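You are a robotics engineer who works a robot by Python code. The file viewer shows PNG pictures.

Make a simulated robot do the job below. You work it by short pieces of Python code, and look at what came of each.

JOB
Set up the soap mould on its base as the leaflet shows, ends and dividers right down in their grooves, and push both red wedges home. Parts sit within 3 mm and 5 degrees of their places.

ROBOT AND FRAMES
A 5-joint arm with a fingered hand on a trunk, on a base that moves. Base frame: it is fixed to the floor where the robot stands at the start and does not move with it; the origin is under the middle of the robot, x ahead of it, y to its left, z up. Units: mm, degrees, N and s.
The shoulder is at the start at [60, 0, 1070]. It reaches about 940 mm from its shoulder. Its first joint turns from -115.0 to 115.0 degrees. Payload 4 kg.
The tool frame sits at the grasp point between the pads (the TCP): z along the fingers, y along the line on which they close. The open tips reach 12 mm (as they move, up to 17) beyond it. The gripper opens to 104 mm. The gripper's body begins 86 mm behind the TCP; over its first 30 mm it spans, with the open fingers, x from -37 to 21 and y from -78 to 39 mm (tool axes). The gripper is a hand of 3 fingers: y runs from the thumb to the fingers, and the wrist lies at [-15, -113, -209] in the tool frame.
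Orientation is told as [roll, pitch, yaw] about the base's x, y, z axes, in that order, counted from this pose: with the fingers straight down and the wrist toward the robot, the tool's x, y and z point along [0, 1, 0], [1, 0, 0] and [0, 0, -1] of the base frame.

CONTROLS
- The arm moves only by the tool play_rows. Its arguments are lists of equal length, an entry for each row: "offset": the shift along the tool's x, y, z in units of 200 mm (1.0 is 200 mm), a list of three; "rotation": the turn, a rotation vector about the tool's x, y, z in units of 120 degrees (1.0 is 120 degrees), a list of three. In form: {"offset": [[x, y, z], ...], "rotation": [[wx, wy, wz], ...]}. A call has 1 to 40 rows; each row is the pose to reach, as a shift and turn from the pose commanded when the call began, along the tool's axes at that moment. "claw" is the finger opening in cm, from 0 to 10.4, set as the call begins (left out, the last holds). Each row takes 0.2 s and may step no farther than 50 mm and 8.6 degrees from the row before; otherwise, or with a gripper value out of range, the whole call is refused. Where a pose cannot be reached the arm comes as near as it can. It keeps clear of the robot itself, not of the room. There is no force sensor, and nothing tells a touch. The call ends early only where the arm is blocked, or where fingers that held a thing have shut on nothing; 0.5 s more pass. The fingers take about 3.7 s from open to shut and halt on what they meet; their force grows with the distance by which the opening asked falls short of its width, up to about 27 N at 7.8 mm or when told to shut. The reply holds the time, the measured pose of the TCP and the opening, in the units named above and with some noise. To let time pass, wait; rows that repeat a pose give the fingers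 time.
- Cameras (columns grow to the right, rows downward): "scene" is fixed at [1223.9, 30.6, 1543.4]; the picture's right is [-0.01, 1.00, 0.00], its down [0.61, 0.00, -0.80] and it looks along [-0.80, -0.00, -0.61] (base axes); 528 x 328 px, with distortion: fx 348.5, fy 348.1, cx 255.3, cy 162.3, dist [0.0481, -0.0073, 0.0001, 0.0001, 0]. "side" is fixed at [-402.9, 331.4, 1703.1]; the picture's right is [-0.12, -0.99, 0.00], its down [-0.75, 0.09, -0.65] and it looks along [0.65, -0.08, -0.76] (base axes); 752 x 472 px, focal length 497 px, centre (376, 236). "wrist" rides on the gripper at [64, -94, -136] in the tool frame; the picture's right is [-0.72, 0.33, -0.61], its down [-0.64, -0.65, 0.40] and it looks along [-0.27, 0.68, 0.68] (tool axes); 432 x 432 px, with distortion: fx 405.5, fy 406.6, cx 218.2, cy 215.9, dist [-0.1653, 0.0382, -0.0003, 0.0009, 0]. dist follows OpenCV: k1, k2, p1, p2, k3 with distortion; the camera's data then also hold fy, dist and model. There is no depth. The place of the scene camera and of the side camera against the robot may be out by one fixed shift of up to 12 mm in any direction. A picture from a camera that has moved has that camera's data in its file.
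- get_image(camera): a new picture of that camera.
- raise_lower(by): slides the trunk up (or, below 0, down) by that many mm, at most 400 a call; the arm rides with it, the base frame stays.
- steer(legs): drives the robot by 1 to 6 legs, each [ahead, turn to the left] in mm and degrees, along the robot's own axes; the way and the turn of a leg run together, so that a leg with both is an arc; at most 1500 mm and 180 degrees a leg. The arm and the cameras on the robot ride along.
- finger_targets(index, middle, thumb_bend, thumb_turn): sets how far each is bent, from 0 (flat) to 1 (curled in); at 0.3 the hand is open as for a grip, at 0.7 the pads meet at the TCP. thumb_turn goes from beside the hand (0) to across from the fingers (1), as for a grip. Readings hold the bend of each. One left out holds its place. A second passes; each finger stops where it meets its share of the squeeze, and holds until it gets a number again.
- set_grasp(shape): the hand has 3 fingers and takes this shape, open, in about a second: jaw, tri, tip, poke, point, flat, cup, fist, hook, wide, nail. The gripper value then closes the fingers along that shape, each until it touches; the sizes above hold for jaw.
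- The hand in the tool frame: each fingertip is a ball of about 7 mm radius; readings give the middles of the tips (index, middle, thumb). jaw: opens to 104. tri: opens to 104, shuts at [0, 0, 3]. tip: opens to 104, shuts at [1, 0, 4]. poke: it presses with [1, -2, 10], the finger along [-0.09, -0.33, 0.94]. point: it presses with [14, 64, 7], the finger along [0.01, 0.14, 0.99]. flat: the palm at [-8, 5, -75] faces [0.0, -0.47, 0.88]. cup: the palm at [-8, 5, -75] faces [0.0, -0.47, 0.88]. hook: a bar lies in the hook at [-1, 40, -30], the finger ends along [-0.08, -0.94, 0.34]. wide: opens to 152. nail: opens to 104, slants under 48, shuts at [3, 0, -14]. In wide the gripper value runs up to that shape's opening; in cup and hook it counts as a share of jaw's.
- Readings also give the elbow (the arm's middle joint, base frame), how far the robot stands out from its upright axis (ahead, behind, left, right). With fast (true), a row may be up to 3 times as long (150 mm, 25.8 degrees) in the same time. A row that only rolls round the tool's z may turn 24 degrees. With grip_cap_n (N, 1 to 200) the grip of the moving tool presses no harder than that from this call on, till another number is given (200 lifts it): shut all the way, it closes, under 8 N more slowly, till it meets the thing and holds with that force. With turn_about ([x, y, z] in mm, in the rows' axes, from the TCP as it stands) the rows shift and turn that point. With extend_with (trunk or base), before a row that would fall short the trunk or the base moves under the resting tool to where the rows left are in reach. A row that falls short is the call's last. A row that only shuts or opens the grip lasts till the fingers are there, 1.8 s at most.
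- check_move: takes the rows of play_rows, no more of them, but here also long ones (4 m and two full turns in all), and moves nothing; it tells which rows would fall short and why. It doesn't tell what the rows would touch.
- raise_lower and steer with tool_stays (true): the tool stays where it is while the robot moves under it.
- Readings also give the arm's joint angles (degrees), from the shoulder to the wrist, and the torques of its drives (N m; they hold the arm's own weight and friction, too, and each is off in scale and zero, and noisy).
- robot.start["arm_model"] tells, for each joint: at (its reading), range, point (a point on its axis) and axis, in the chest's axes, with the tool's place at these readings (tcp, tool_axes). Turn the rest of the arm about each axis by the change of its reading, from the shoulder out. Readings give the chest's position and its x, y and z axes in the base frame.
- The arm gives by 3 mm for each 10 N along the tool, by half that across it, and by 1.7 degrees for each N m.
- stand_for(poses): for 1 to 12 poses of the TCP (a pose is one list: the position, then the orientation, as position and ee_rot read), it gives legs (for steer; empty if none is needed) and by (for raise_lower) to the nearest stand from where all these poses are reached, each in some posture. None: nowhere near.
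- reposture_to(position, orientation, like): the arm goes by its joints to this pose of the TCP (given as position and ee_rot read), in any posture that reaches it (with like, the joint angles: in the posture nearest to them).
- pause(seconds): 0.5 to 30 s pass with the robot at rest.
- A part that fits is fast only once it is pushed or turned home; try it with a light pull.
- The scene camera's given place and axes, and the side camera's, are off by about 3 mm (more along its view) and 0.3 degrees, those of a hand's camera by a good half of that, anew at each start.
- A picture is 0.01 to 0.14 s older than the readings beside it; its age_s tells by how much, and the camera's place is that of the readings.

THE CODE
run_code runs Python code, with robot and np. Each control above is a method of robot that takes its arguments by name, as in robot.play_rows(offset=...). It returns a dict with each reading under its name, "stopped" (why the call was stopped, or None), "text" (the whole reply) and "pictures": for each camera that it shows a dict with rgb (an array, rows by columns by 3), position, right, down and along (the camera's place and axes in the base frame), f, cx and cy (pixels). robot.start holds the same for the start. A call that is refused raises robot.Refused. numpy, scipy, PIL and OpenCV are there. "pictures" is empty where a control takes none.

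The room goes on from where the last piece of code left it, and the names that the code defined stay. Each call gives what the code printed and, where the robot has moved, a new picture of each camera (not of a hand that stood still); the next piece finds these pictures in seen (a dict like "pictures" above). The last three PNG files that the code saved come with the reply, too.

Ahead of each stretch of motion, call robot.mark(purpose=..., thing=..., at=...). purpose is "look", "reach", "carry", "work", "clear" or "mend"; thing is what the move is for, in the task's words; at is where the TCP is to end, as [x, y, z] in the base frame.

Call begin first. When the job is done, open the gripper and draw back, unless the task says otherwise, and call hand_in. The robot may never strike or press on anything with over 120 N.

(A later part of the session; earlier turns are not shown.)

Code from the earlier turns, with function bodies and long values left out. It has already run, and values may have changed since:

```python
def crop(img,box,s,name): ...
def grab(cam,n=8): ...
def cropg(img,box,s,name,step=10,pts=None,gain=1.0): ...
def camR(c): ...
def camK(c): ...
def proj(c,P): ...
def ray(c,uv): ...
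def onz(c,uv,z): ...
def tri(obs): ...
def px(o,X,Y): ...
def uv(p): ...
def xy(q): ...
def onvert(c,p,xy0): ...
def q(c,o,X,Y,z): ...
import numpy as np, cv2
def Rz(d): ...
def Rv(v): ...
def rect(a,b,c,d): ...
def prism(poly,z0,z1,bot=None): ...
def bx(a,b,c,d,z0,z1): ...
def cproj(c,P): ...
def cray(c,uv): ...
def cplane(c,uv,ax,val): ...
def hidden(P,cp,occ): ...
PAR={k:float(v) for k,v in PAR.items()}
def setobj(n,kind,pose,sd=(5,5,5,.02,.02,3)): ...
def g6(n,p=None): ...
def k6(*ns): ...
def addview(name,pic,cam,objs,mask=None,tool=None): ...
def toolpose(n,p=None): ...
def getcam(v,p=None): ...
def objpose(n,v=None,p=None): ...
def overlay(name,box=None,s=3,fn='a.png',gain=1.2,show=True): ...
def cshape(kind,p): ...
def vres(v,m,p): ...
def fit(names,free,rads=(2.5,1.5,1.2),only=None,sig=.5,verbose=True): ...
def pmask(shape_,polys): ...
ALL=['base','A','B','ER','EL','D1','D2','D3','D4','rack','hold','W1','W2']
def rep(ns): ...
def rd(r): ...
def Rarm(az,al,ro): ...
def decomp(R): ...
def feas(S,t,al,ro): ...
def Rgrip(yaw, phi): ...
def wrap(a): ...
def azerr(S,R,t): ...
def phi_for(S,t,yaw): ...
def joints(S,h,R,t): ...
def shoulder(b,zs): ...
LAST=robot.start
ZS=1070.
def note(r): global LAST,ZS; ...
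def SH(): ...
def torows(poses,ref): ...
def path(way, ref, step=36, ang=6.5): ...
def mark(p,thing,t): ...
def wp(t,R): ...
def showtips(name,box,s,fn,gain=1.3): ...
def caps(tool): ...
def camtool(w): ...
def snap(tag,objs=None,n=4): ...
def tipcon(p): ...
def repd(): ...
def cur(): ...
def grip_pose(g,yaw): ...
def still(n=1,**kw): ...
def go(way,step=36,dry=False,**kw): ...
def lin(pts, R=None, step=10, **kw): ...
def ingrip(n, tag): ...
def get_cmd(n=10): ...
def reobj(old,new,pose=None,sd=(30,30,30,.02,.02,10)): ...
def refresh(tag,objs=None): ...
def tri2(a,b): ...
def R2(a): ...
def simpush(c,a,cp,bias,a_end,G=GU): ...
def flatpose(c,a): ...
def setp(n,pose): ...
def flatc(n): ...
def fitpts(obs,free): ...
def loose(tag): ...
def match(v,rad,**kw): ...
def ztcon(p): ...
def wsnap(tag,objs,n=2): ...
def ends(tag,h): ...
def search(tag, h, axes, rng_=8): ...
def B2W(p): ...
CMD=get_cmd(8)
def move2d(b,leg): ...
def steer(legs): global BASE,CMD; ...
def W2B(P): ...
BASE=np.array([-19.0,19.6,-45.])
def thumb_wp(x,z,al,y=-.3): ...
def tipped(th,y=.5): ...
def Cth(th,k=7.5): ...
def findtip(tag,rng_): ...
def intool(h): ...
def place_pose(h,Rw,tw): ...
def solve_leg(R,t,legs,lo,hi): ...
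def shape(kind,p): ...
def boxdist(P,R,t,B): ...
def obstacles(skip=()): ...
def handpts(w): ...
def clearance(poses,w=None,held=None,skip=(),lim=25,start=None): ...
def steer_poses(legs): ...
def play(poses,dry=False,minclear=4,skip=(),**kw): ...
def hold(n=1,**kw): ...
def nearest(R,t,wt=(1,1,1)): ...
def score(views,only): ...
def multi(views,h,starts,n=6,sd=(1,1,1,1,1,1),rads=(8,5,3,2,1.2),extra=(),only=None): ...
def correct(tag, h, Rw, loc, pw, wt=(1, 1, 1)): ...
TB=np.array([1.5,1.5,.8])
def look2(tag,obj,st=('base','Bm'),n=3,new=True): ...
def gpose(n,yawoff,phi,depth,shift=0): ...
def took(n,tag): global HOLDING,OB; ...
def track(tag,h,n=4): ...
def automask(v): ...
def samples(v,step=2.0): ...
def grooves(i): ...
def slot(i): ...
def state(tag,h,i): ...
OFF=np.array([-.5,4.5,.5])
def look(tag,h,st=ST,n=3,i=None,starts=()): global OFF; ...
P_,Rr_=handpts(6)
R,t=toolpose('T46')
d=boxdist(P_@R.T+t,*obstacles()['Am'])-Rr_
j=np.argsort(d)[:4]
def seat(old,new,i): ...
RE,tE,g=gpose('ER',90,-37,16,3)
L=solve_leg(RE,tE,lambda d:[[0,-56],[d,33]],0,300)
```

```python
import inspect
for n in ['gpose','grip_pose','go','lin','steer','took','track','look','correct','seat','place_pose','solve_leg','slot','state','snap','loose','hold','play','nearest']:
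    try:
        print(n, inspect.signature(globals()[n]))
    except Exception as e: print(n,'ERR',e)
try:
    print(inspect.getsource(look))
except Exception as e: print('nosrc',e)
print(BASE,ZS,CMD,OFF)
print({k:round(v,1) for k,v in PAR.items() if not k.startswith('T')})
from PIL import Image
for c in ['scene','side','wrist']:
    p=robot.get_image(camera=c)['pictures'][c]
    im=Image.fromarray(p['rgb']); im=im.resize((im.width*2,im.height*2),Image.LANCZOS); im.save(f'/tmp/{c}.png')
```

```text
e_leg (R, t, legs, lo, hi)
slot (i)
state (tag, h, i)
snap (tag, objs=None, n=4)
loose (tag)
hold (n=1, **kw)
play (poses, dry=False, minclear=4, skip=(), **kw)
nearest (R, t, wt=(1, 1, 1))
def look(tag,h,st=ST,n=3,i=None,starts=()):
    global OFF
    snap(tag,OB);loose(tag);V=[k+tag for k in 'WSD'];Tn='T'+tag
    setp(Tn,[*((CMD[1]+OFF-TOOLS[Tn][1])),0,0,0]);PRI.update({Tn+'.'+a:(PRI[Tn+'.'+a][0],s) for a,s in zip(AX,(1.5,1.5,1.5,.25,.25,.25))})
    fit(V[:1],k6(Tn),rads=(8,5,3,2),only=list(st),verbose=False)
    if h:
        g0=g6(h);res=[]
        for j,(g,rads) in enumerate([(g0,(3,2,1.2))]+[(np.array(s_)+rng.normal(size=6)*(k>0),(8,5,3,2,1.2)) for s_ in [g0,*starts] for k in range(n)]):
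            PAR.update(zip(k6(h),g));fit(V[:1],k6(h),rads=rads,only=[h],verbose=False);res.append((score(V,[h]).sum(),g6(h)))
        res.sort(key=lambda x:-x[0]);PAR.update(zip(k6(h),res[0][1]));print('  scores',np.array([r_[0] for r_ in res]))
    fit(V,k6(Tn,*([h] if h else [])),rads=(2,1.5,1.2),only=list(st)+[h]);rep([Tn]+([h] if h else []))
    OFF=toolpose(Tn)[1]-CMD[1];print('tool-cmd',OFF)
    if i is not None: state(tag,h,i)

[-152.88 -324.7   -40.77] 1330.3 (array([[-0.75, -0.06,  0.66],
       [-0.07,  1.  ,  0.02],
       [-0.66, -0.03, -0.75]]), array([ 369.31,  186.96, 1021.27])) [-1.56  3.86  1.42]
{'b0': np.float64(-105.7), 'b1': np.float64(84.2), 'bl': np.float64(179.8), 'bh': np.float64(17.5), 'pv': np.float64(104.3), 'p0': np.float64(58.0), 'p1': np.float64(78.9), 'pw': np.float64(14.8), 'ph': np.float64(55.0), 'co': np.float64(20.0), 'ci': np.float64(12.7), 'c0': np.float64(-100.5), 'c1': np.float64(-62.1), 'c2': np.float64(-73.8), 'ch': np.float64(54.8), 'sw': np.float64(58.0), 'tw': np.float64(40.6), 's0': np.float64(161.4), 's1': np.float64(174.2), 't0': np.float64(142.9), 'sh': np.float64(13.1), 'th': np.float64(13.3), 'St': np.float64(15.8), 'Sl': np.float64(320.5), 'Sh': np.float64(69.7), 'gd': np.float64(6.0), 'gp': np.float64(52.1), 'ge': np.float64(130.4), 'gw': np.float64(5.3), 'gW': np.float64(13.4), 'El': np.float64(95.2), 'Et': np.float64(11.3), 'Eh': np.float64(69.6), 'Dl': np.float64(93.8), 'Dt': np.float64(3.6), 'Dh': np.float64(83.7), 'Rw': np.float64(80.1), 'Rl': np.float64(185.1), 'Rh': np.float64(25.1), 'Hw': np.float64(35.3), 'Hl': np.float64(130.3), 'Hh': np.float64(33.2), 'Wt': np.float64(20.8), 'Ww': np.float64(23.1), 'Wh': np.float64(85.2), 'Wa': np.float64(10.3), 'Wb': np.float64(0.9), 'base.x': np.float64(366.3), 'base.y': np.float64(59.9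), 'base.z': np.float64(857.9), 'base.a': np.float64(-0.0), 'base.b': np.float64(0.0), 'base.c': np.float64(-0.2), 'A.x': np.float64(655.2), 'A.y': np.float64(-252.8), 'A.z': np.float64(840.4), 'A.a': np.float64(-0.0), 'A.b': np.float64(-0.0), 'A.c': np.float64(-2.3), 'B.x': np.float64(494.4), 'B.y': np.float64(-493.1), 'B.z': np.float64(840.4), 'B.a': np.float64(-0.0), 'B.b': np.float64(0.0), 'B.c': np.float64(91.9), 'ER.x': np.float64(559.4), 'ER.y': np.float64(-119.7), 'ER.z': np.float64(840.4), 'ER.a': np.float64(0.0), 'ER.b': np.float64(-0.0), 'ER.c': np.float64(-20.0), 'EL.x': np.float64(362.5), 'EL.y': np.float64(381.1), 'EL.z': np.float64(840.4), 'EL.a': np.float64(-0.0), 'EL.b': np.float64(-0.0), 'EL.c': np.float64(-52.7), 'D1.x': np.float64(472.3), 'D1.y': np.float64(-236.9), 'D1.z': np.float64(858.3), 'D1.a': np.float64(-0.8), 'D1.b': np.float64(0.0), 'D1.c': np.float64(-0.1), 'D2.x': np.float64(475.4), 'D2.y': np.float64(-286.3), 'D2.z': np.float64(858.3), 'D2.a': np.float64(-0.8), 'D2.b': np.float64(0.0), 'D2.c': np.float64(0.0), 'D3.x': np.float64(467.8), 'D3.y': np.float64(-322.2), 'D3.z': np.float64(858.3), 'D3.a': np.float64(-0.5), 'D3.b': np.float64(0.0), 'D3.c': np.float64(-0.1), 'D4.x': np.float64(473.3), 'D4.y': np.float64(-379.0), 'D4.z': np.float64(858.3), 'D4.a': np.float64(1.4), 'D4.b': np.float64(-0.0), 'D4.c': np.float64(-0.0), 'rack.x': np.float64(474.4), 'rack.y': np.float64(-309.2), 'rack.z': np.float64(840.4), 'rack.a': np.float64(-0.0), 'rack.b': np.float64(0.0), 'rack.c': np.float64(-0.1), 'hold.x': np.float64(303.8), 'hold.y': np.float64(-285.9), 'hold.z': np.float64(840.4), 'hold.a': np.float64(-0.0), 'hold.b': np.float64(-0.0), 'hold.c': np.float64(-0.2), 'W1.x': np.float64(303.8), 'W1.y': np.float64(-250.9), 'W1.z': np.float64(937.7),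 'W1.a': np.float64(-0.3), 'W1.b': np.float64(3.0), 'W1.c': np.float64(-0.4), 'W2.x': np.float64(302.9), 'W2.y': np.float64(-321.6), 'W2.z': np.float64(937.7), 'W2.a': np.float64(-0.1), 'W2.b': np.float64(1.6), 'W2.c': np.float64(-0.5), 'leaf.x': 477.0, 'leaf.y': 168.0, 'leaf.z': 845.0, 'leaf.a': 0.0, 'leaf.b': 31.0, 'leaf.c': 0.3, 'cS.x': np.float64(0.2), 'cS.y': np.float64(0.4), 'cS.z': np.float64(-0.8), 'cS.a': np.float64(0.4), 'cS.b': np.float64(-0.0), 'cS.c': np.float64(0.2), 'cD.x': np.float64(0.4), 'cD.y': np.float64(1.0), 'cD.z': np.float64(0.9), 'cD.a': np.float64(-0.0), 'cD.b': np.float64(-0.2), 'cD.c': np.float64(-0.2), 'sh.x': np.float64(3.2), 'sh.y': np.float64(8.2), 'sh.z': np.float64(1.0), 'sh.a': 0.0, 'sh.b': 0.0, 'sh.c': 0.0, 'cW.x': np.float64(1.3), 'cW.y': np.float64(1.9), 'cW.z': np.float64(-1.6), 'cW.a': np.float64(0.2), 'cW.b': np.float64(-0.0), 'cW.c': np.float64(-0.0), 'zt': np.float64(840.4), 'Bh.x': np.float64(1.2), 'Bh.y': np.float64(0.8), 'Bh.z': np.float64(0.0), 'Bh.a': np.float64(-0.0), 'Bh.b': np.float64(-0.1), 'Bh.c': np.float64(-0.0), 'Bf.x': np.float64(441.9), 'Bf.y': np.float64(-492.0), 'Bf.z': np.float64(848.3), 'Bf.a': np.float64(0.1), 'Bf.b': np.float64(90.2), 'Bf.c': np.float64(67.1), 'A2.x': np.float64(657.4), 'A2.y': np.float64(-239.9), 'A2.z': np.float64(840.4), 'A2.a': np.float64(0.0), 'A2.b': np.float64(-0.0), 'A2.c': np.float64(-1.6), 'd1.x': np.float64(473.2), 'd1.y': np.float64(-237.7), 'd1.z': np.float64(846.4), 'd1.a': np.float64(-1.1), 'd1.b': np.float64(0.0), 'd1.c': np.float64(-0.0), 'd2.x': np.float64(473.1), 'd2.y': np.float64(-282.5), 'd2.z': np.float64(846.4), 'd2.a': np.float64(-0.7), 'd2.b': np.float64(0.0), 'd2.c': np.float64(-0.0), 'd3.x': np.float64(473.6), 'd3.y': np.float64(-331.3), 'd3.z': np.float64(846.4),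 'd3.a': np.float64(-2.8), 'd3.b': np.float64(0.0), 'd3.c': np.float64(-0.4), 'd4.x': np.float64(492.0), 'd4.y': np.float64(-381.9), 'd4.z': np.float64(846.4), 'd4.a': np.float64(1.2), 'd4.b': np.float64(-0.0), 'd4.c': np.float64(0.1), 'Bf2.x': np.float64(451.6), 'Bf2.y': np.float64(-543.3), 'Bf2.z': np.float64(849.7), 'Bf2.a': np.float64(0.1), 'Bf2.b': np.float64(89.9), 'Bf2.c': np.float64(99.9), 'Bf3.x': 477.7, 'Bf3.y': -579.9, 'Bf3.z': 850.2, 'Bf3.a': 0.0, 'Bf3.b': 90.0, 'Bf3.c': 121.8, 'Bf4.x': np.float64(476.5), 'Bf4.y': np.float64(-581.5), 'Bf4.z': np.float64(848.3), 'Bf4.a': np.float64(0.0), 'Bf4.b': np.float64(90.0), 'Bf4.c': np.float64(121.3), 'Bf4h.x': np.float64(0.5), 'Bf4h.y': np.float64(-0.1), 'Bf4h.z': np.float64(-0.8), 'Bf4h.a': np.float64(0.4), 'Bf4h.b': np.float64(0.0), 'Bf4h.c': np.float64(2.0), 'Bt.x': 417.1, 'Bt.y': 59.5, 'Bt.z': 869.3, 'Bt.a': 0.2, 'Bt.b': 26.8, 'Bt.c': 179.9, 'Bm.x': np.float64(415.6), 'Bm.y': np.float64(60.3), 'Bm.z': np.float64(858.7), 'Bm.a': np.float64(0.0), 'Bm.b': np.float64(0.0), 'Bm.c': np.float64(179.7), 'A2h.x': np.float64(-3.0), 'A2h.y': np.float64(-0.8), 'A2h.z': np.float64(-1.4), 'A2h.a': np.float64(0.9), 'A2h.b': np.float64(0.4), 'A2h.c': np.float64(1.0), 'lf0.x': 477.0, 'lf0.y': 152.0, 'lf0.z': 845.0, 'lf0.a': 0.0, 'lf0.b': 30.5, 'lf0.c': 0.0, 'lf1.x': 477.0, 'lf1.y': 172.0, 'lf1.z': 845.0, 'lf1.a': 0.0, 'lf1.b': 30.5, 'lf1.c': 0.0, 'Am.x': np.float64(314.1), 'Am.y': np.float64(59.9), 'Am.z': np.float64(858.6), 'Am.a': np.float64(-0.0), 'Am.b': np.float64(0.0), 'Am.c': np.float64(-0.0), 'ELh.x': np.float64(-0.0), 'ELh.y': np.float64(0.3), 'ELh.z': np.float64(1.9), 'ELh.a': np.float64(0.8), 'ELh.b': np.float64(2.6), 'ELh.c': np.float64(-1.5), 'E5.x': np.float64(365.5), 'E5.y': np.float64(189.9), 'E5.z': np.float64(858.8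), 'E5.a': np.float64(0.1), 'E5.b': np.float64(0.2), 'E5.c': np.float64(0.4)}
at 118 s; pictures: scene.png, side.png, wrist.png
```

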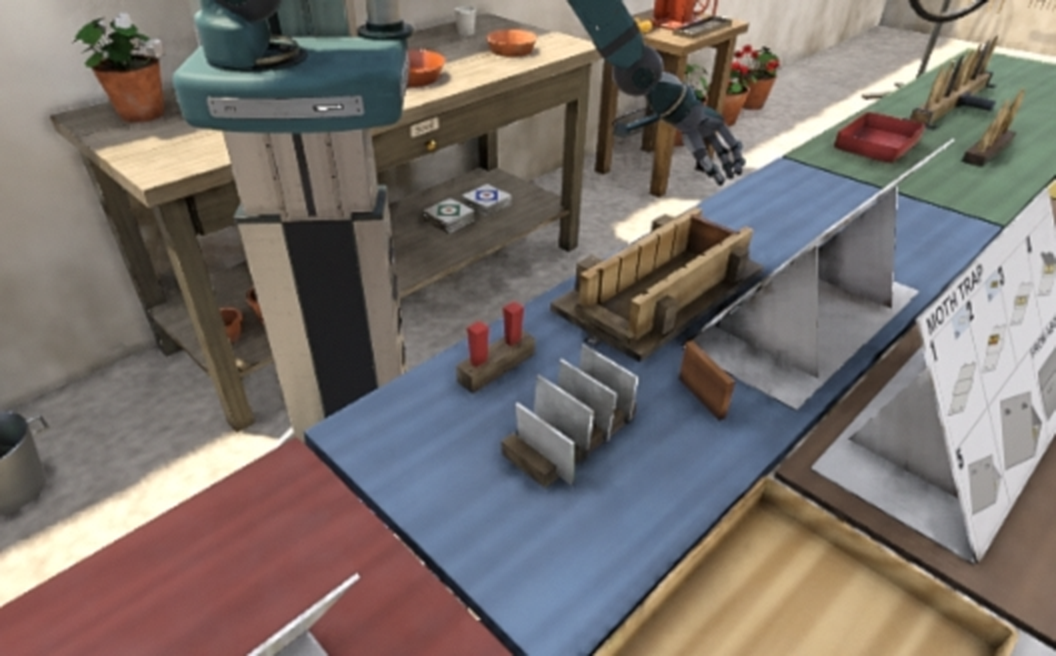

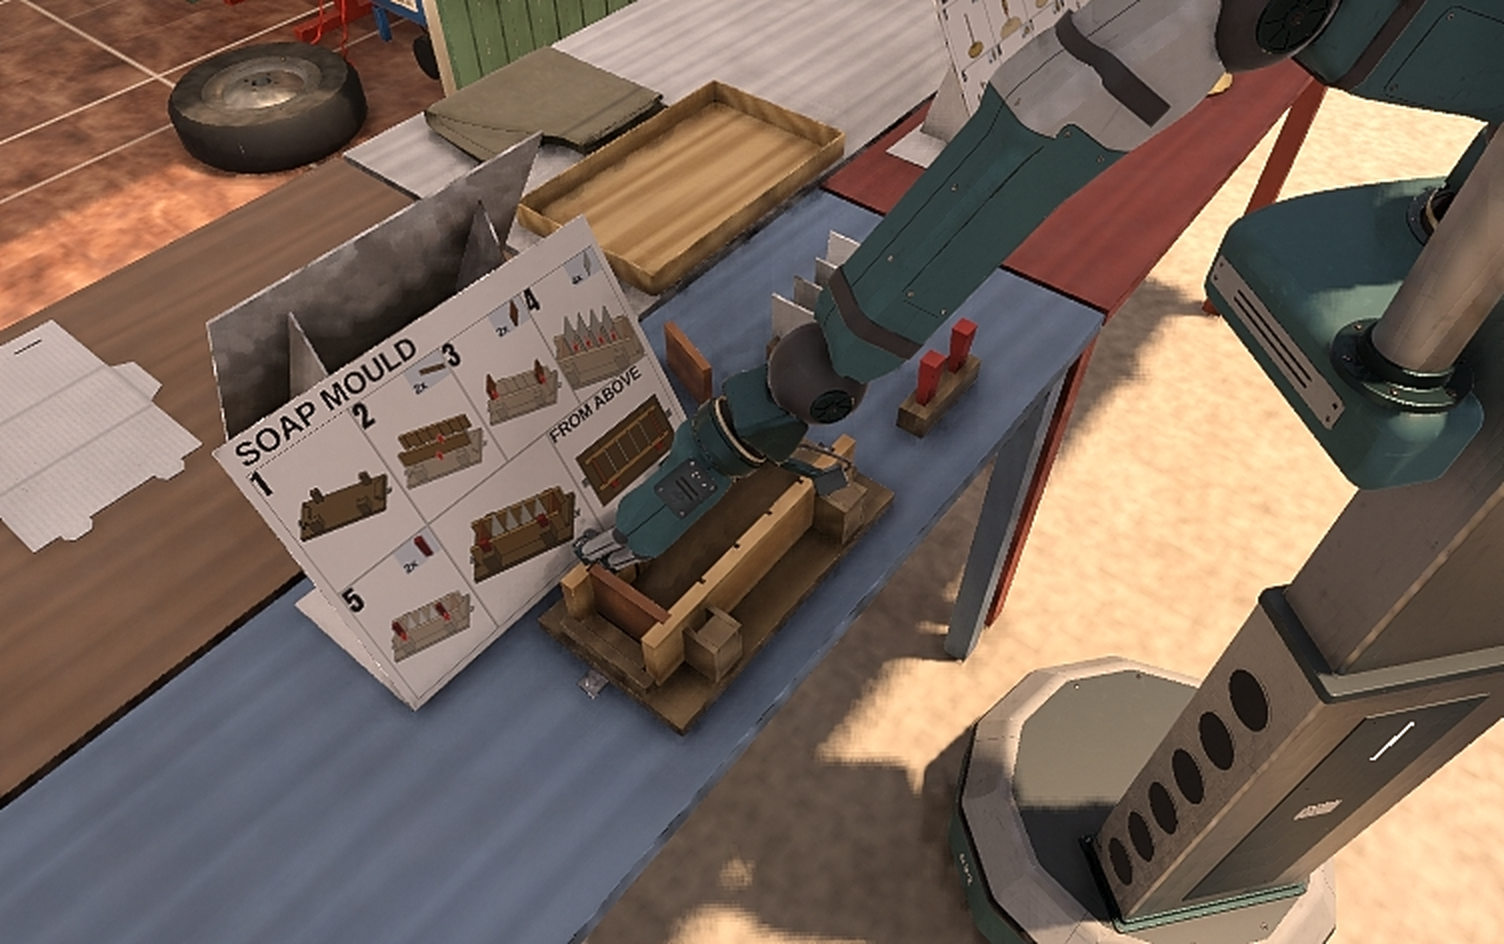

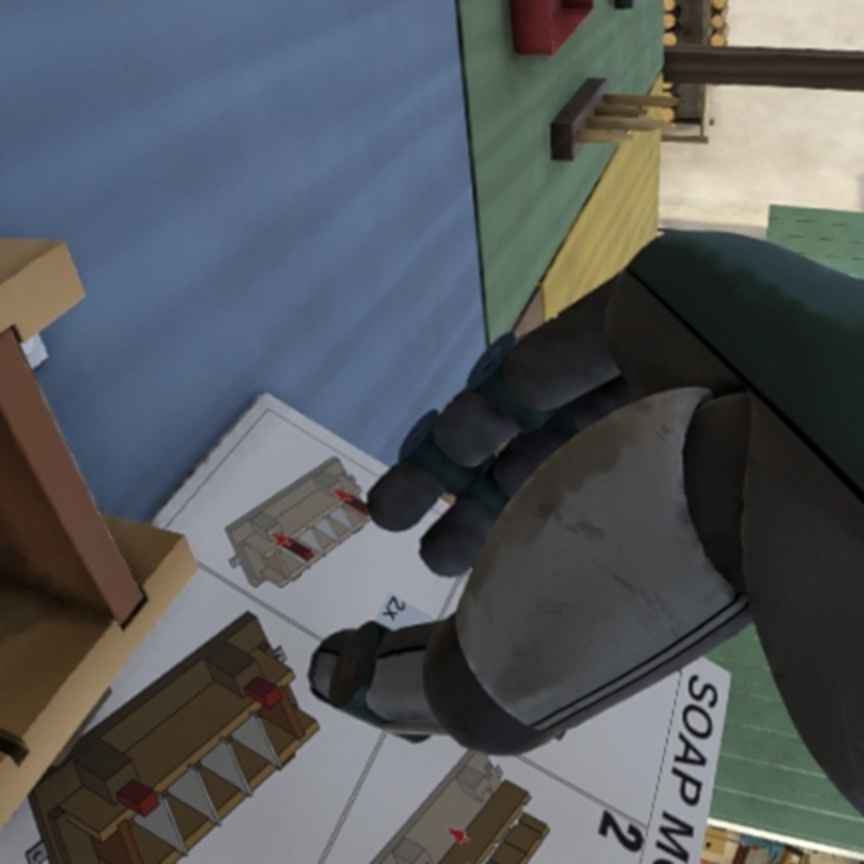

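```python
gE=g6('ER'); RE,tE,g=gpose('ER',90,-37,16,3)
L=solve_leg(RE,tE,lambda d:[[0,-56],[d,33]],50,250)
clearance(steer_poses(L),lim=50)
mark('reach','right end',tE)
steer(L)
R,t=grip_pose(g-OFF,gE[5]+90)
go([wp(t+[0,0,62],R)],dry=True,claw=3.6)
```

```text
legs [[0, -56], [127.70026209444426, 33]] base [-131.59 -448.83  -63.77] joints [-95.11  87.51  49.73  -7.61 -51.39 661.02]
base centre to nearest table leg 364 end tcp [ 549.02 -181.88 1021.27]
clearance (mm,row of 27) {'hand-leaf': (27.4, 7)}
t=122.1 stopped: None tcp [ 548.08 -188.59 1022.1 ] az/al/roll [ 27.2  -14.99 -57.38] w 23.0 base [-138.81 -445.55] -64.4 chest [-134.28 -446.96 1329.  ]
   tips [[5.8, 20.1, 4.9], [-11.5, 20.0, 4.4], [-1.3, -22.5, 2.8]] q [-91.6, 62.5, 0.0, 80.6, 0.0, -15.0, -57.5] tq [0.57, -22.82, 1.3, -5.0, -0.01, -0.79, 0.08]
planned [-131.59 -448.83  -63.77] by cmd [-134.62 -447.45    1.8 ] -64.61852082863786 [-0.16 -0.02] by chest [-134.28 -446.96 1329.  ] -64.26841496792271
azerr 0.01941845544735088
phi -37.77638106656809 tcp [ 562.38 -122.25  895.35] joints [-95.11  87.76  49.53  -8.15 -52.17 661.4 ]
clearance (mm,row of 5) {'hand-leaf': (23.3, 5)}
5 rows; every row is in reach
fingertips at the last pose, as now bent (base frame): [[473.0, 328.0, 951.0], [486.0, 334.0, 961.0], [495.0, 293.0, 956.0]]
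at 122 s; pictures: scene, wrist, side
```

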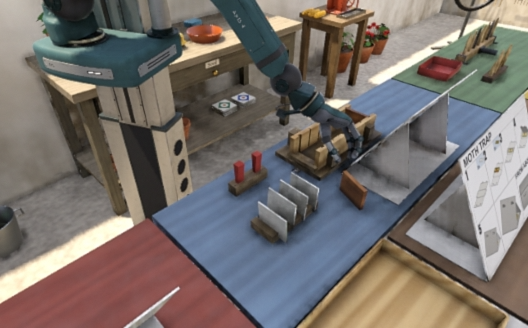

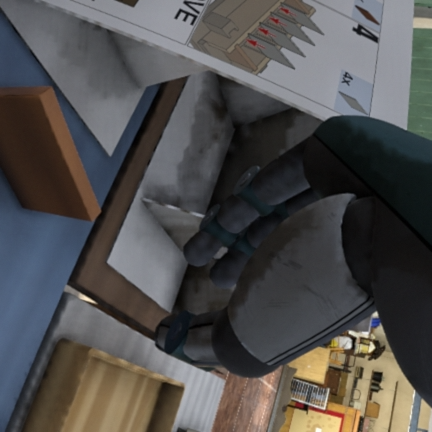

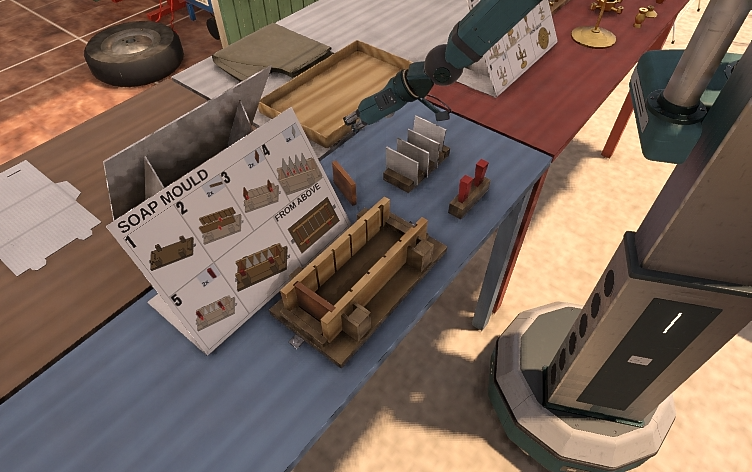

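```python
clearance([(R,t+[0,0,62]),(R,t)],w=26,lim=50)
go([wp(t+[0,0,55],R)],claw=3.2)
snap('48');loose('48');setp('T48',[*TB,0,0,0])
fit(['W48'],k6('T48'),rads=(8,5,3,2),only=['ER']);rep(['T48','ER'])
OFF=toolpose('T48')[1]-CMD[1];print('OFF',OFF)
overlay('W48',None,2,'/tmp/a.png') if False else None
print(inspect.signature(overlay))
```

```text
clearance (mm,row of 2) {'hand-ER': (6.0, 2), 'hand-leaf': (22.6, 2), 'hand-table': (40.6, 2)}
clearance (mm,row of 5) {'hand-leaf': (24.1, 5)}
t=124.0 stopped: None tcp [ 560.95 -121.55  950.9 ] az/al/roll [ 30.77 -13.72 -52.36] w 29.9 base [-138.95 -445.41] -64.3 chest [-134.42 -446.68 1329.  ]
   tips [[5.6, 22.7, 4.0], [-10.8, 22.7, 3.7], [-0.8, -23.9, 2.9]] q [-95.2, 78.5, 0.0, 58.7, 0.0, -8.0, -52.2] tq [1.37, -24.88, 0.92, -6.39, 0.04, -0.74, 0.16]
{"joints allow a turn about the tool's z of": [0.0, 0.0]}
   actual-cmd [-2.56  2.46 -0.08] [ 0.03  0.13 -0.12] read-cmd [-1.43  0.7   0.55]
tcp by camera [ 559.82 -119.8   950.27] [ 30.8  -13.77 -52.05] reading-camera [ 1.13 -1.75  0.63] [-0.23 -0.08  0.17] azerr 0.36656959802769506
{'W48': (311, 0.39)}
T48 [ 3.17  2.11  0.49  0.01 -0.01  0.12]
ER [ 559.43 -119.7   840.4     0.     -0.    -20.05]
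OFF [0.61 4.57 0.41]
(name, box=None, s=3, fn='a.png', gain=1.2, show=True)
at 124 s; pictures: scene, wrist, side
```

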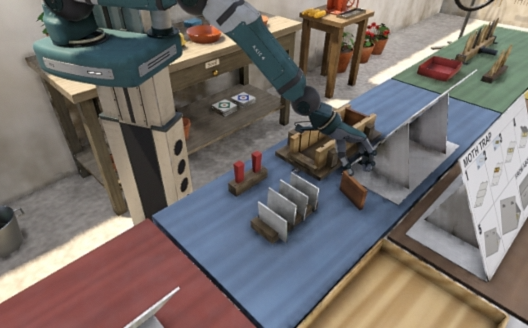

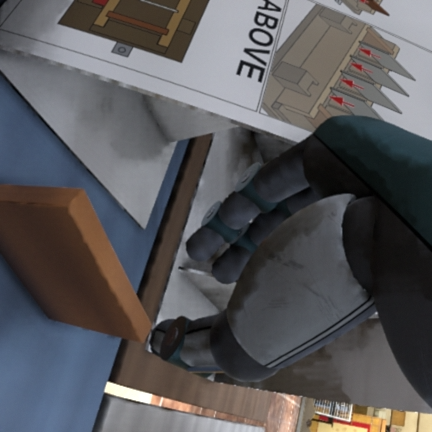

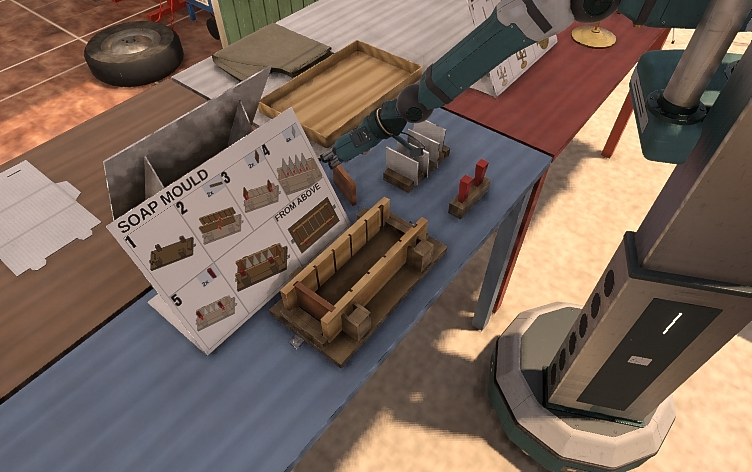

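```python
RE,tE,g=gpose('ER',90,-37,15,4)
R,t=grip_pose(g-OFF,gE[5]+90)
print('cam at pick',t+R@np.array([64,-94,-136]))
# placing
Rs,ps,Ls=slot(0);print(ps,Ls)
Ro,to=objpose('ER');Ri=R.T@Ro;ti=R.T@(to-(t+OFF))
Rp=Rs@Ri.T;tp=ps-[0,0,PAR['Sh']]-Rp@ti
print('place',tp,decomp(Rp),'cam',tp+Rp@np.array([64,-94,-136]))
clearance([(Rp,tp)],w=6,start=(Rp,tp+[0,0,50]),lim=60,skip=('ER',))
clearance([(Rp,tp)],w=24,start=(Rp,tp+[0,0,50]),lim=60,skip=('ER',))
for a in (20,23,26):
    L=solve_leg(Rp,tp-OFF,lambda d:[[d,a]],-200,300);steer_poses(L)
```

```text
phi -37.806356029007844 tcp [ 561.14 -123.31  897.36] joints [-95.09  87.06  50.69  -8.63 -52.2  659.12]
cam at pick [ 403.1  -165.69  965.58]
[364.41 -70.23 928.35] 97.04546939284423
place [366.26 -68.53 916.  ] (np.float64(51.090124655901334), np.float64(-13.876046690008053), np.float64(-52.20014321413672)) cam [ 232.69 -163.04  984.23]
clearance (mm,row of 1) {'hand-base': (28.7, 1), 'hand-Am': (4.4, 1), 'hand-Bm': (22.1, 1)}
clearance (mm,row of 1) {'hand-base': (28.3, 1), 'hand-Am': (4.4, 1), 'hand-Bm': (22.2, 1)}
legs [[79.02967929227727, 20]] base [ -88.36 -510.79  -44.27] joints [-95.36  68.64  94.22 -33.74 -52.2  527.13]
base centre to nearest table leg 316 end tcp [455.22  32.61 950.35]
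legs [[78.40195683011191, 23]] base [ -87.16 -508.97  -41.27] joints [-92.36  68.3   95.4  -34.57 -52.2  522.4 ]
base centre to nearest table leg 315 end tcp [427.24  62.13 950.35]
legs [[78.02278942241566, 26]] base [ -85.88 -507.31  -38.27] joints [-89.36  67.97  96.54 -35.38 -52.2  517.75]
base centre to nearest table leg 314 end tcp [397.93  89.93 950.35]
at 124 s; pictures: none, as the robot has not moved
```

```python
mark('reach','right end',t)
lin([t+[0,0,30],t],R=R,step=15,claw=2.4)
hold(claw=0.0,grip_cap_n=8)
took('ER','49')
overlay('W49',None,2,'/tmp/a.png')
```

```text
clearance (mm,row of 4) {'hand-ER': (3.6, 4), 'hand-leaf': (24.3, 4)}
Traceback (most recent call last):
  File "code72", line 2, in <module>
    lin([t+[0,0,30],t],R=R,step=15,claw=2.4)
    ~~~^^^^^^^^^^^^^^^^^^^^^^^^^^^^^^^^^^^^^
  File "code15", line 24, in lin
    return play([(Rot.from_rotvec(d*min(1,(i+1)/n1)).as_matrix()@R0_,p) for i,p in enumerate(out)],**kw)
  File "code48", line 7, in play
    if not dry and minclear is not None and any(v[0]<minclear for v in cl.values()): raise RuntimeError('too near')
                                                                                     ^^^^^^^^^^^^^^^^^^^^^^^^^^^^^^
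RuntimeError: too near
at 124 s; pictures: none, as the robot has not moved
```

```python
lin([t+[0,0,30],t],R=R,step=15,claw=2.4,skip=('ER',))
hold(claw=0.0,grip_cap_n=8)
took('ER','49')
overlay('W49',None,2,'/tmp/a.png')
```

```text
clearance (mm,row of 4) {'hand-leaf': (24.3, 4)}
t=125.3 stopped: None tcp [ 561.02 -121.91  897.4 ] az/al/roll [ 30.77 -13.72 -52.36] w 25.6 base [-138.95 -445.41] -64.3 chest [-134.42 -446.68 1329.  ]
   tips [[5.5, 18.2, 3.5], [-11.1, 20.1, 3.1], [0.1, -17.4, 1.6]] q [-95.1, 87.3, 0.0, 50.4, 0.0, -8.4, -52.2] tq [0.19, -25.01, 1.02, -5.41, -0.09, -1.07, 0.16]
{"joints allow a turn about the tool's z of": [0.0, 0.0]}
   actual-cmd [-2.72  2.01 -0.26] [-0.05  0.08 -0.13] read-cmd [-0.13  1.4   0.04]
t=126.7 stopped: None tcp [ 560.74 -121.76  897.5 ] az/al/roll [ 30.77 -13.72 -52.36] w 8.4 base [-138.95 -445.41] -64.3 chest [-134.49 -446.61 1329.  ]
   tips [[6.2, 12.2, 3.1], [-10.9, 12.0, 3.4], [-0.1, -10.7, 2.7]] q [-95.2, 87.2, 0.0, 50.5, 0.0, -8.5, -52.2] tq [1.02, -24.2, 1.02, -5.65, -0.06, -0.81, 0.05]
{"joints allow a turn about the tool's z of": [0.0, 0.0]}
   actual-cmd [-2.99  2.22 -0.2 ] [-0.04  0.07 -0.11] read-cmd [-0.41  1.54  0.14]
   [72.36] [ 0.11  0.17  1.11 -0.72 -0.04 -0.45]
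   [70.74] [ 0.13  0.18  1.14 -0.69 -0.12 -0.44]
   [70.23] [ 0.14  0.18  1.16 -0.67 -0.16 -0.44]
at 127 s; pictures: scene, wrist, side, a.png
```

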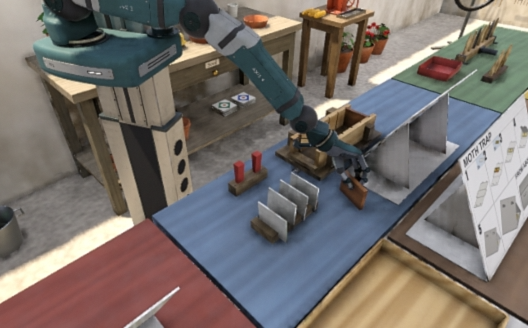

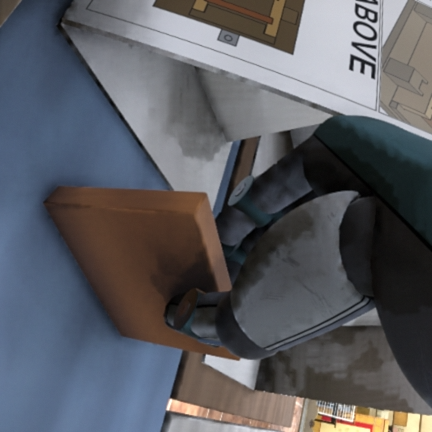

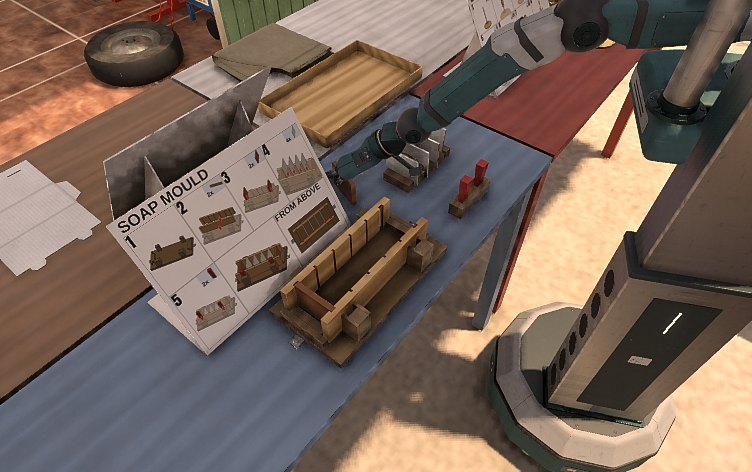

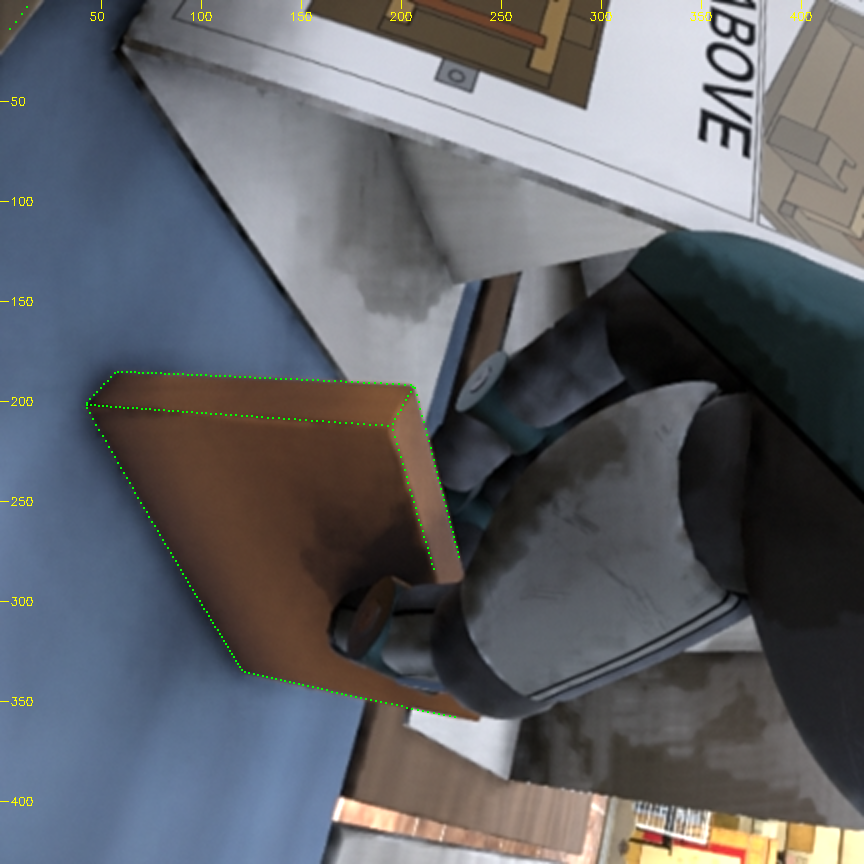

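```python
h='ERh';Rs,ps,Ls=slot(0)
Rp,tp=place_pose(h,Rs,ps+[0,0,3]);tp=tp-OFF
mark('carry','right end',tp-[0,0,73])
L=solve_leg(Rp,tp,lambda d:[[d,21]],-200,300)
def before(L,R,t):
    b=BASE.copy()
    for l in L: b=move2d(b,l)
    Q=Rz(BASE[2]-b[2]);return Q@R,Q@(np.array(t)-[b[0],b[1],0])+[BASE[0],BASE[1],0]
R1,t1=before(L,Rp,tp+[0,0,30]);print(t1)
t0=CMD[1]
poses=[(CMD[0],t0+[0,0,z]) for z in (5,14,30)]
poses+=path([wp(t0+[-10,-10,85],R1),wp(t0+[-45,-35,t1[2]-t0[2]-2],R1),wp(t1,R1)],poses[-1],30)
play(poses,skip=('table',))
track('50',h);overlay('W50',None,2,'/tmp/a.png')
```

```text
legs [[87.97591080513196, 21]] base [ -82.57 -517.53  -43.27] joints [-95.08  57.76 101.35 -30.45 -51.58 497.66]
[ 443.07 -193.46 1017.21]
clearance (mm,row of 12) {'part-table': (5.6, 1)}
t=129.7 stopped: None tcp [ 443.85 -193.39 1017.2 ] az/al/roll [ 30.76 -14.29 -51.43] w 8.4 base [-138.95 -445.41] -64.3 chest [-134.35 -446.61 1329.  ]
   tips [[5.9, 10.5, 3.7], [-10.6, 12.2, 2.8], [-0.1, -10.7, 2.7]] q [-95.0, 53.5, 0.0, 103.3, 0.0, -28.1, -51.4] tq [1.06, -20.65, 1.07, -4.52, 0.0, -0.89, 0.15]
{"joints allow a turn about the tool's z of": [0.0, 0.0]}
   actual-cmd [-1.05  2.38 -0.46] [ 0.13  0.11 -0.27] read-cmd [ 0.78  0.07 -0.01]
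   [90.69] [ 1.78  0.18  0.83 -0.81 -1.77 -2.2 ]
   [90.69] [ 1.77  0.18  0.82 -0.83 -1.74 -2.2 ]
   [90.54] [ 1.8   0.2   0.82 -0.82 -1.79 -2.21]
at 130 s; pictures: scene, wrist, side, a.png
```

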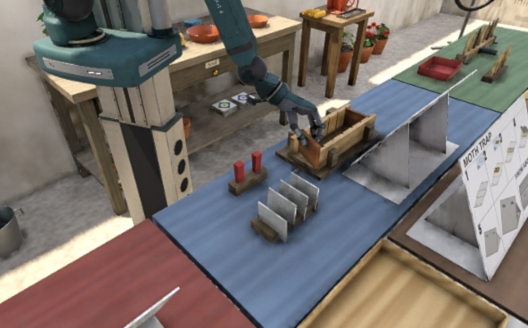

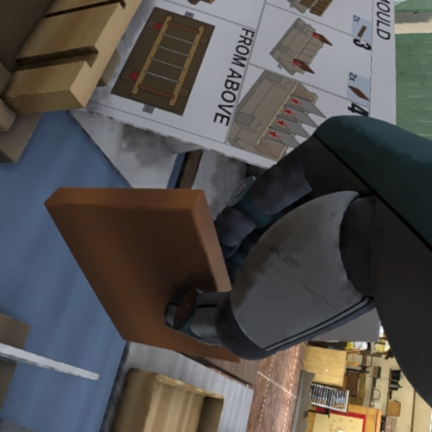

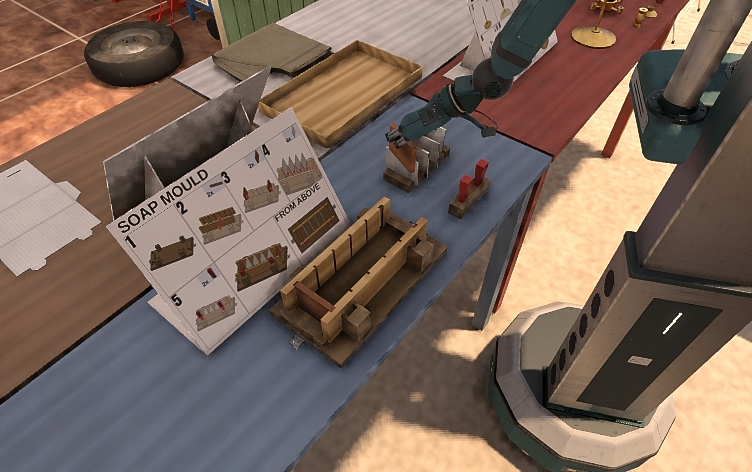

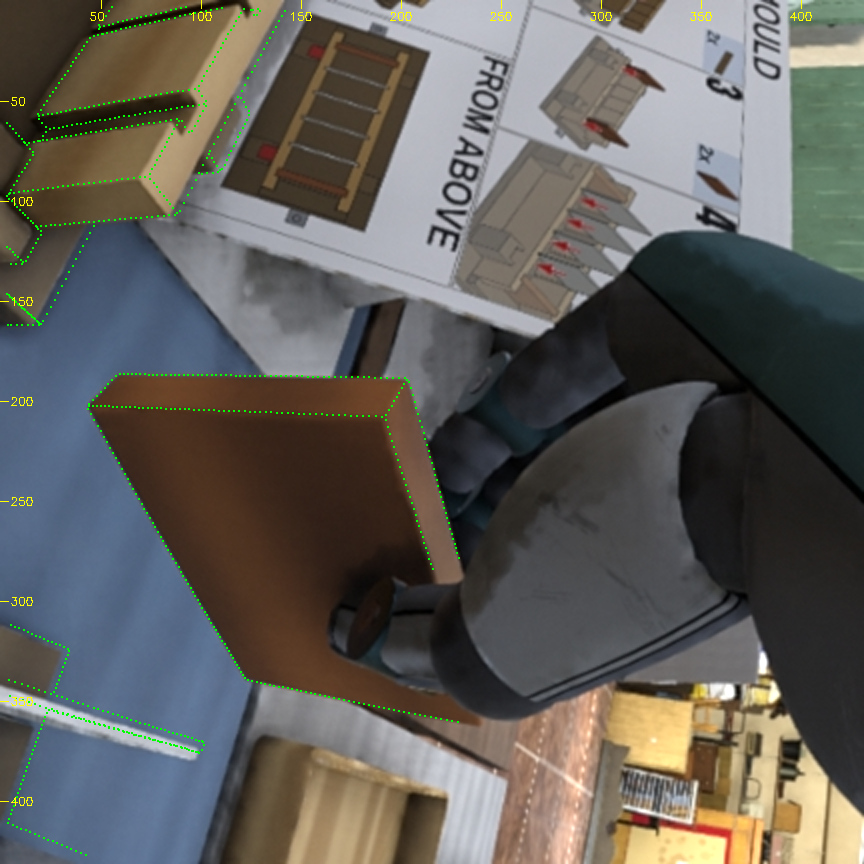

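```python
Rp,tp=place_pose(h,Rs,ps+[0,0,3]);tp=tp-OFF
print(decomp(Rp),tp)
for a in (20,22,24):
    L=solve_leg(Rp,tp,lambda d:[[d,a]],-200,300);clearance(steer_poses(L),held=h,lim=40)
clearance([(Rp,tp+OFF-[0,0,73])],w=6,start=(Rp,tp),lim=60,skip=('ER',))
```

```text
(np.float64(54.73980277312107), np.float64(-13.363633542253623), np.float64(-49.747169852988904)) [365.59 -74.04 987.46]
legs [[123.77443127965772, 20]] base [ -62.36 -546.93  -44.27] joints [-99.01  58.44  98.29 -27.09 -49.75 510.57]
base centre to nearest table leg 290 end tcp [ 393.47 -111.25 1017.21]
clearance (mm,row of 9) {'part-Am': (39.5, 9), 'part-Bm': (33.5, 9), 'part-d1': (38.1, 1)}
legs [[122.87623036211828, 22]] base [ -61.24 -544.84  -42.27] joints [-97.01  58.07  99.29 -27.73 -49.75 506.38]
base centre to nearest table leg 289 end tcp [ 379.1   -93.52 1017.21]
clearance (mm,row of 9) {'part-Am': (32.4, 9), 'part-Bm': (32.9, 8), 'part-d1': (38.5, 1)}
legs [[122.11378597424637, 24]] base [ -60.1  -542.84  -40.27] joints [-95.01  57.73 100.28 -28.36 -49.75 502.24]
base centre to nearest table leg 288 end tcp [ 364.23  -76.42 1017.21]
clearance (mm,row of 10) {'part-Am': (30.9, 10), 'part-Bm': (32.8, 8), 'part-d1': (38.7, 1)}
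clearance (mm,row of 1) {'hand-base': (28.8, 1), 'hand-Am': (4.2, 1), 'hand-Bm': (22.5, 1)}
at 130 s; pictures: none, as the robot has not moved
```

```python
L=solve_leg(Rp,tp,lambda d:[[d,-2],[0,26]],-200,300);clearance(steer_poses(L),held=h,lim=40)
steer(L)
look('51',h,i=0);overlay('W51',None,2,'/tmp/a.png')
```

```text
legs [[133.87196744173104, -2], [0, 26]] base [ -78.27 -568.55  -40.27] joints [-95.01  60.41  92.97 -23.74 -49.75 532.08]
base centre to nearest table leg 306 end tcp [ 346.05 -102.14 1017.21]
clearance (mm,row of 11) {'part-Am': (31.2, 11), 'part-Bm': (34.4, 11), 'part-d1': (29.2, 7), 'part-d2': (29.2, 6), 'part-d3': (29.6, 4), 'part-d4': (39.3, 4)}
t=132.4 stopped: None tcp [ 348.89 -100.97 1017.4 ] az/al/roll [ 54.61 -14.37 -51.35] w 9.7 base [ -78.42 -567.59] -40.3 chest [ -78.77 -566.25 1329.7 ]
   tips [[5.0, 10.0, 3.8], [-10.5, 12.2, 4.0], [-0.1, -10.7, 2.7]] q [-95.0, 53.5, 0.0, 103.2, 0.0, -28.0, -51.4] tq [0.64, -21.15, 1.17, -4.09, 0.05, -0.92, 0.18]
planned [ -78.27 -568.55  -40.27] by cmd [ -78.53 -565.82    0.15] -40.65398156704283 [0.1  0.13] by chest [ -78.77 -566.25 1329.7 ] -40.47473843755965
azerr 0.06408769862017039
tcp by camera [ 346.14  -99.77 1016.97] [ 54.42 -14.32 -51.33] reading-camera [ 2.75 -1.2   0.43] [ 0.03 -0.04  0.2 ] azerr 0.4553202551768152
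  scores [104.77 103.79 103.48 102.94]
{'W51': (1532, 0.24), 'S51': (273, 0.16), 'D51': (831, 0.14)}
T51 [ 0.44  3.32  0.73  0.13 -0.25  0.19]
ERh [-0.58 -0.48  1.07 -1.08  0.85  0.19]
tool-cmd [-0.9   4.49  0.35]
slot half length 48.5; bottom near [-67.74 -30.24  33.69] far [ 27.27 -24.8   32.38] turn [-0.15  0.79  3.28]
at 132 s; pictures: scene, wrist, side, a.png
```

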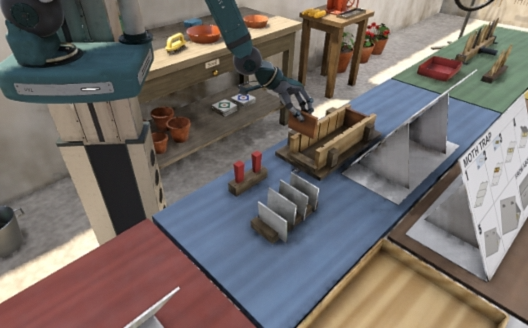

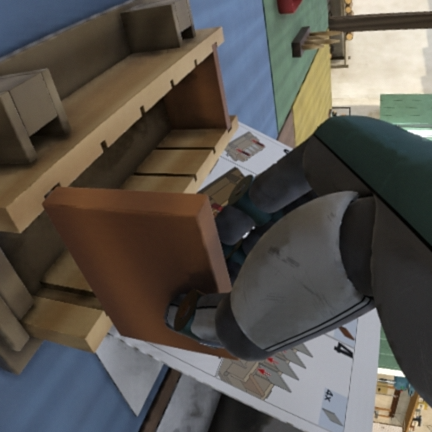

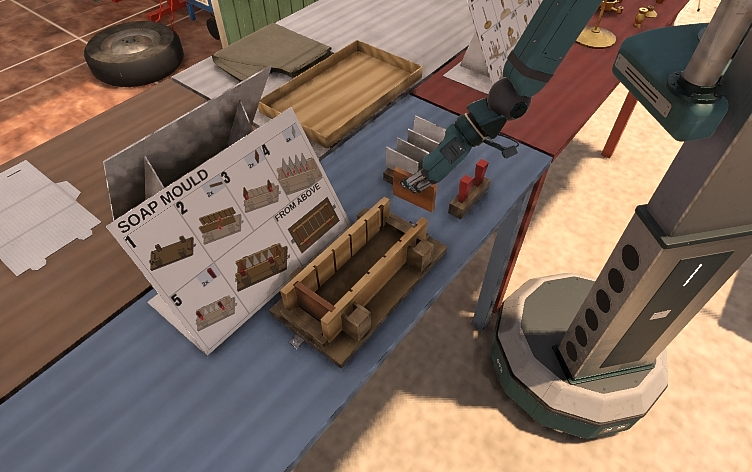

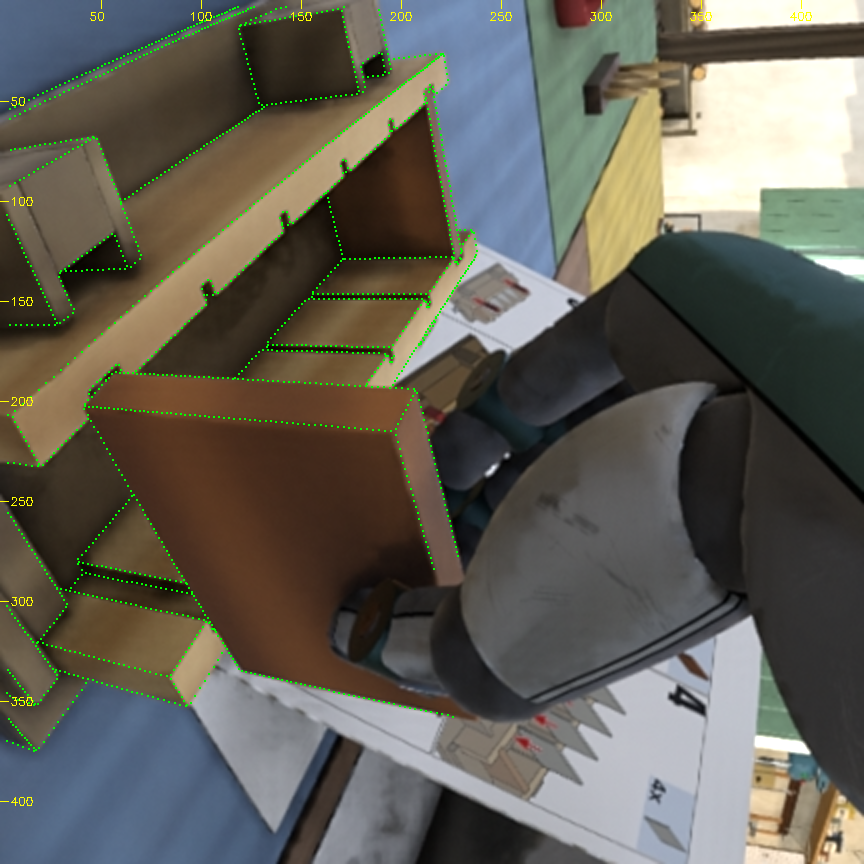

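```python
R2,t2=correct('51',h,Rs,[0,0,0],ps+[0,0,4],wt=(1,1,5))
for k in range(3):
    track('52',h,2);print(LAST['time'],LAST['fingertips'],LAST['grip_width'])
```

```text
azerr 5.034745178881991
   residual turn [2.17 3.22 0.17] shift [ 22.32  25.19 -29.39]
   [59.5] [-2.64 -2.02  2.37 -0.8   0.92  1.11]
   [59.04] [-2.62 -2.02  2.32 -0.86  0.96  1.09]
132.4 [[5.0, 10.0, 3.8], [-10.5, 12.2, 4.0], [-0.1, -10.7, 2.7]] 9.7
   [59.94] [-2.65 -2.05  2.37 -0.84  0.94  1.11]
   [58.96] [-2.64 -2.03  2.35 -0.85  0.95  1.11]
132.4 [[5.0, 10.0, 3.8], [-10.5, 12.2, 4.0], [-0.1, -10.7, 2.7]] 9.7
   [59.22] [-2.63 -2.    2.36 -0.79  0.93  1.1 ]
   [58.32] [-2.63 -1.99  2.36 -0.78  0.94  1.11]
132.4 [[5.0, 10.0, 3.8], [-10.5, 12.2, 4.0], [-0.1, -10.7, 2.7]] 9.7
at 132 s; pictures: none, as the robot has not moved
```

```python
overlay('W52',(20,160,260,380),4,'/tmp/a.png',1.6)
look('52',h,i=0,starts=([0,0,1,-1,0,0],));overlay('W52',(20,160,260,380),4,'/tmp/b.png',1.6);overlay('D52',(360,140,470,250),8,'/tmp/c.png',1.2)
```

```text
tcp by camera [ 346.14  -99.77 1016.97] [ 54.42 -14.32 -51.33] reading-camera [ 2.75 -1.2   0.43] [ 0.03 -0.04  0.2 ] azerr 0.4553202551768152
  scores [104.5  104.19 103.92 103.92 103.39 103.34  48.15]
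{'W52': (1530, 0.24), 'S52': (275, 0.17), 'D52': (831, 0.14)}
T52 [ 0.43  3.31  0.75  0.13 -0.25  0.19]
ERh [-0.57 -0.47  1.07 -1.09  0.86  0.18]
tool-cmd [-0.91  4.48  0.37]
slot half length 48.5; bottom near [-67.75 -30.23  33.71] far [ 27.26 -24.81  32.39] turn [-0.16  0.79  3.27]
at 132 s; pictures: a.png, b.png, c.png
```

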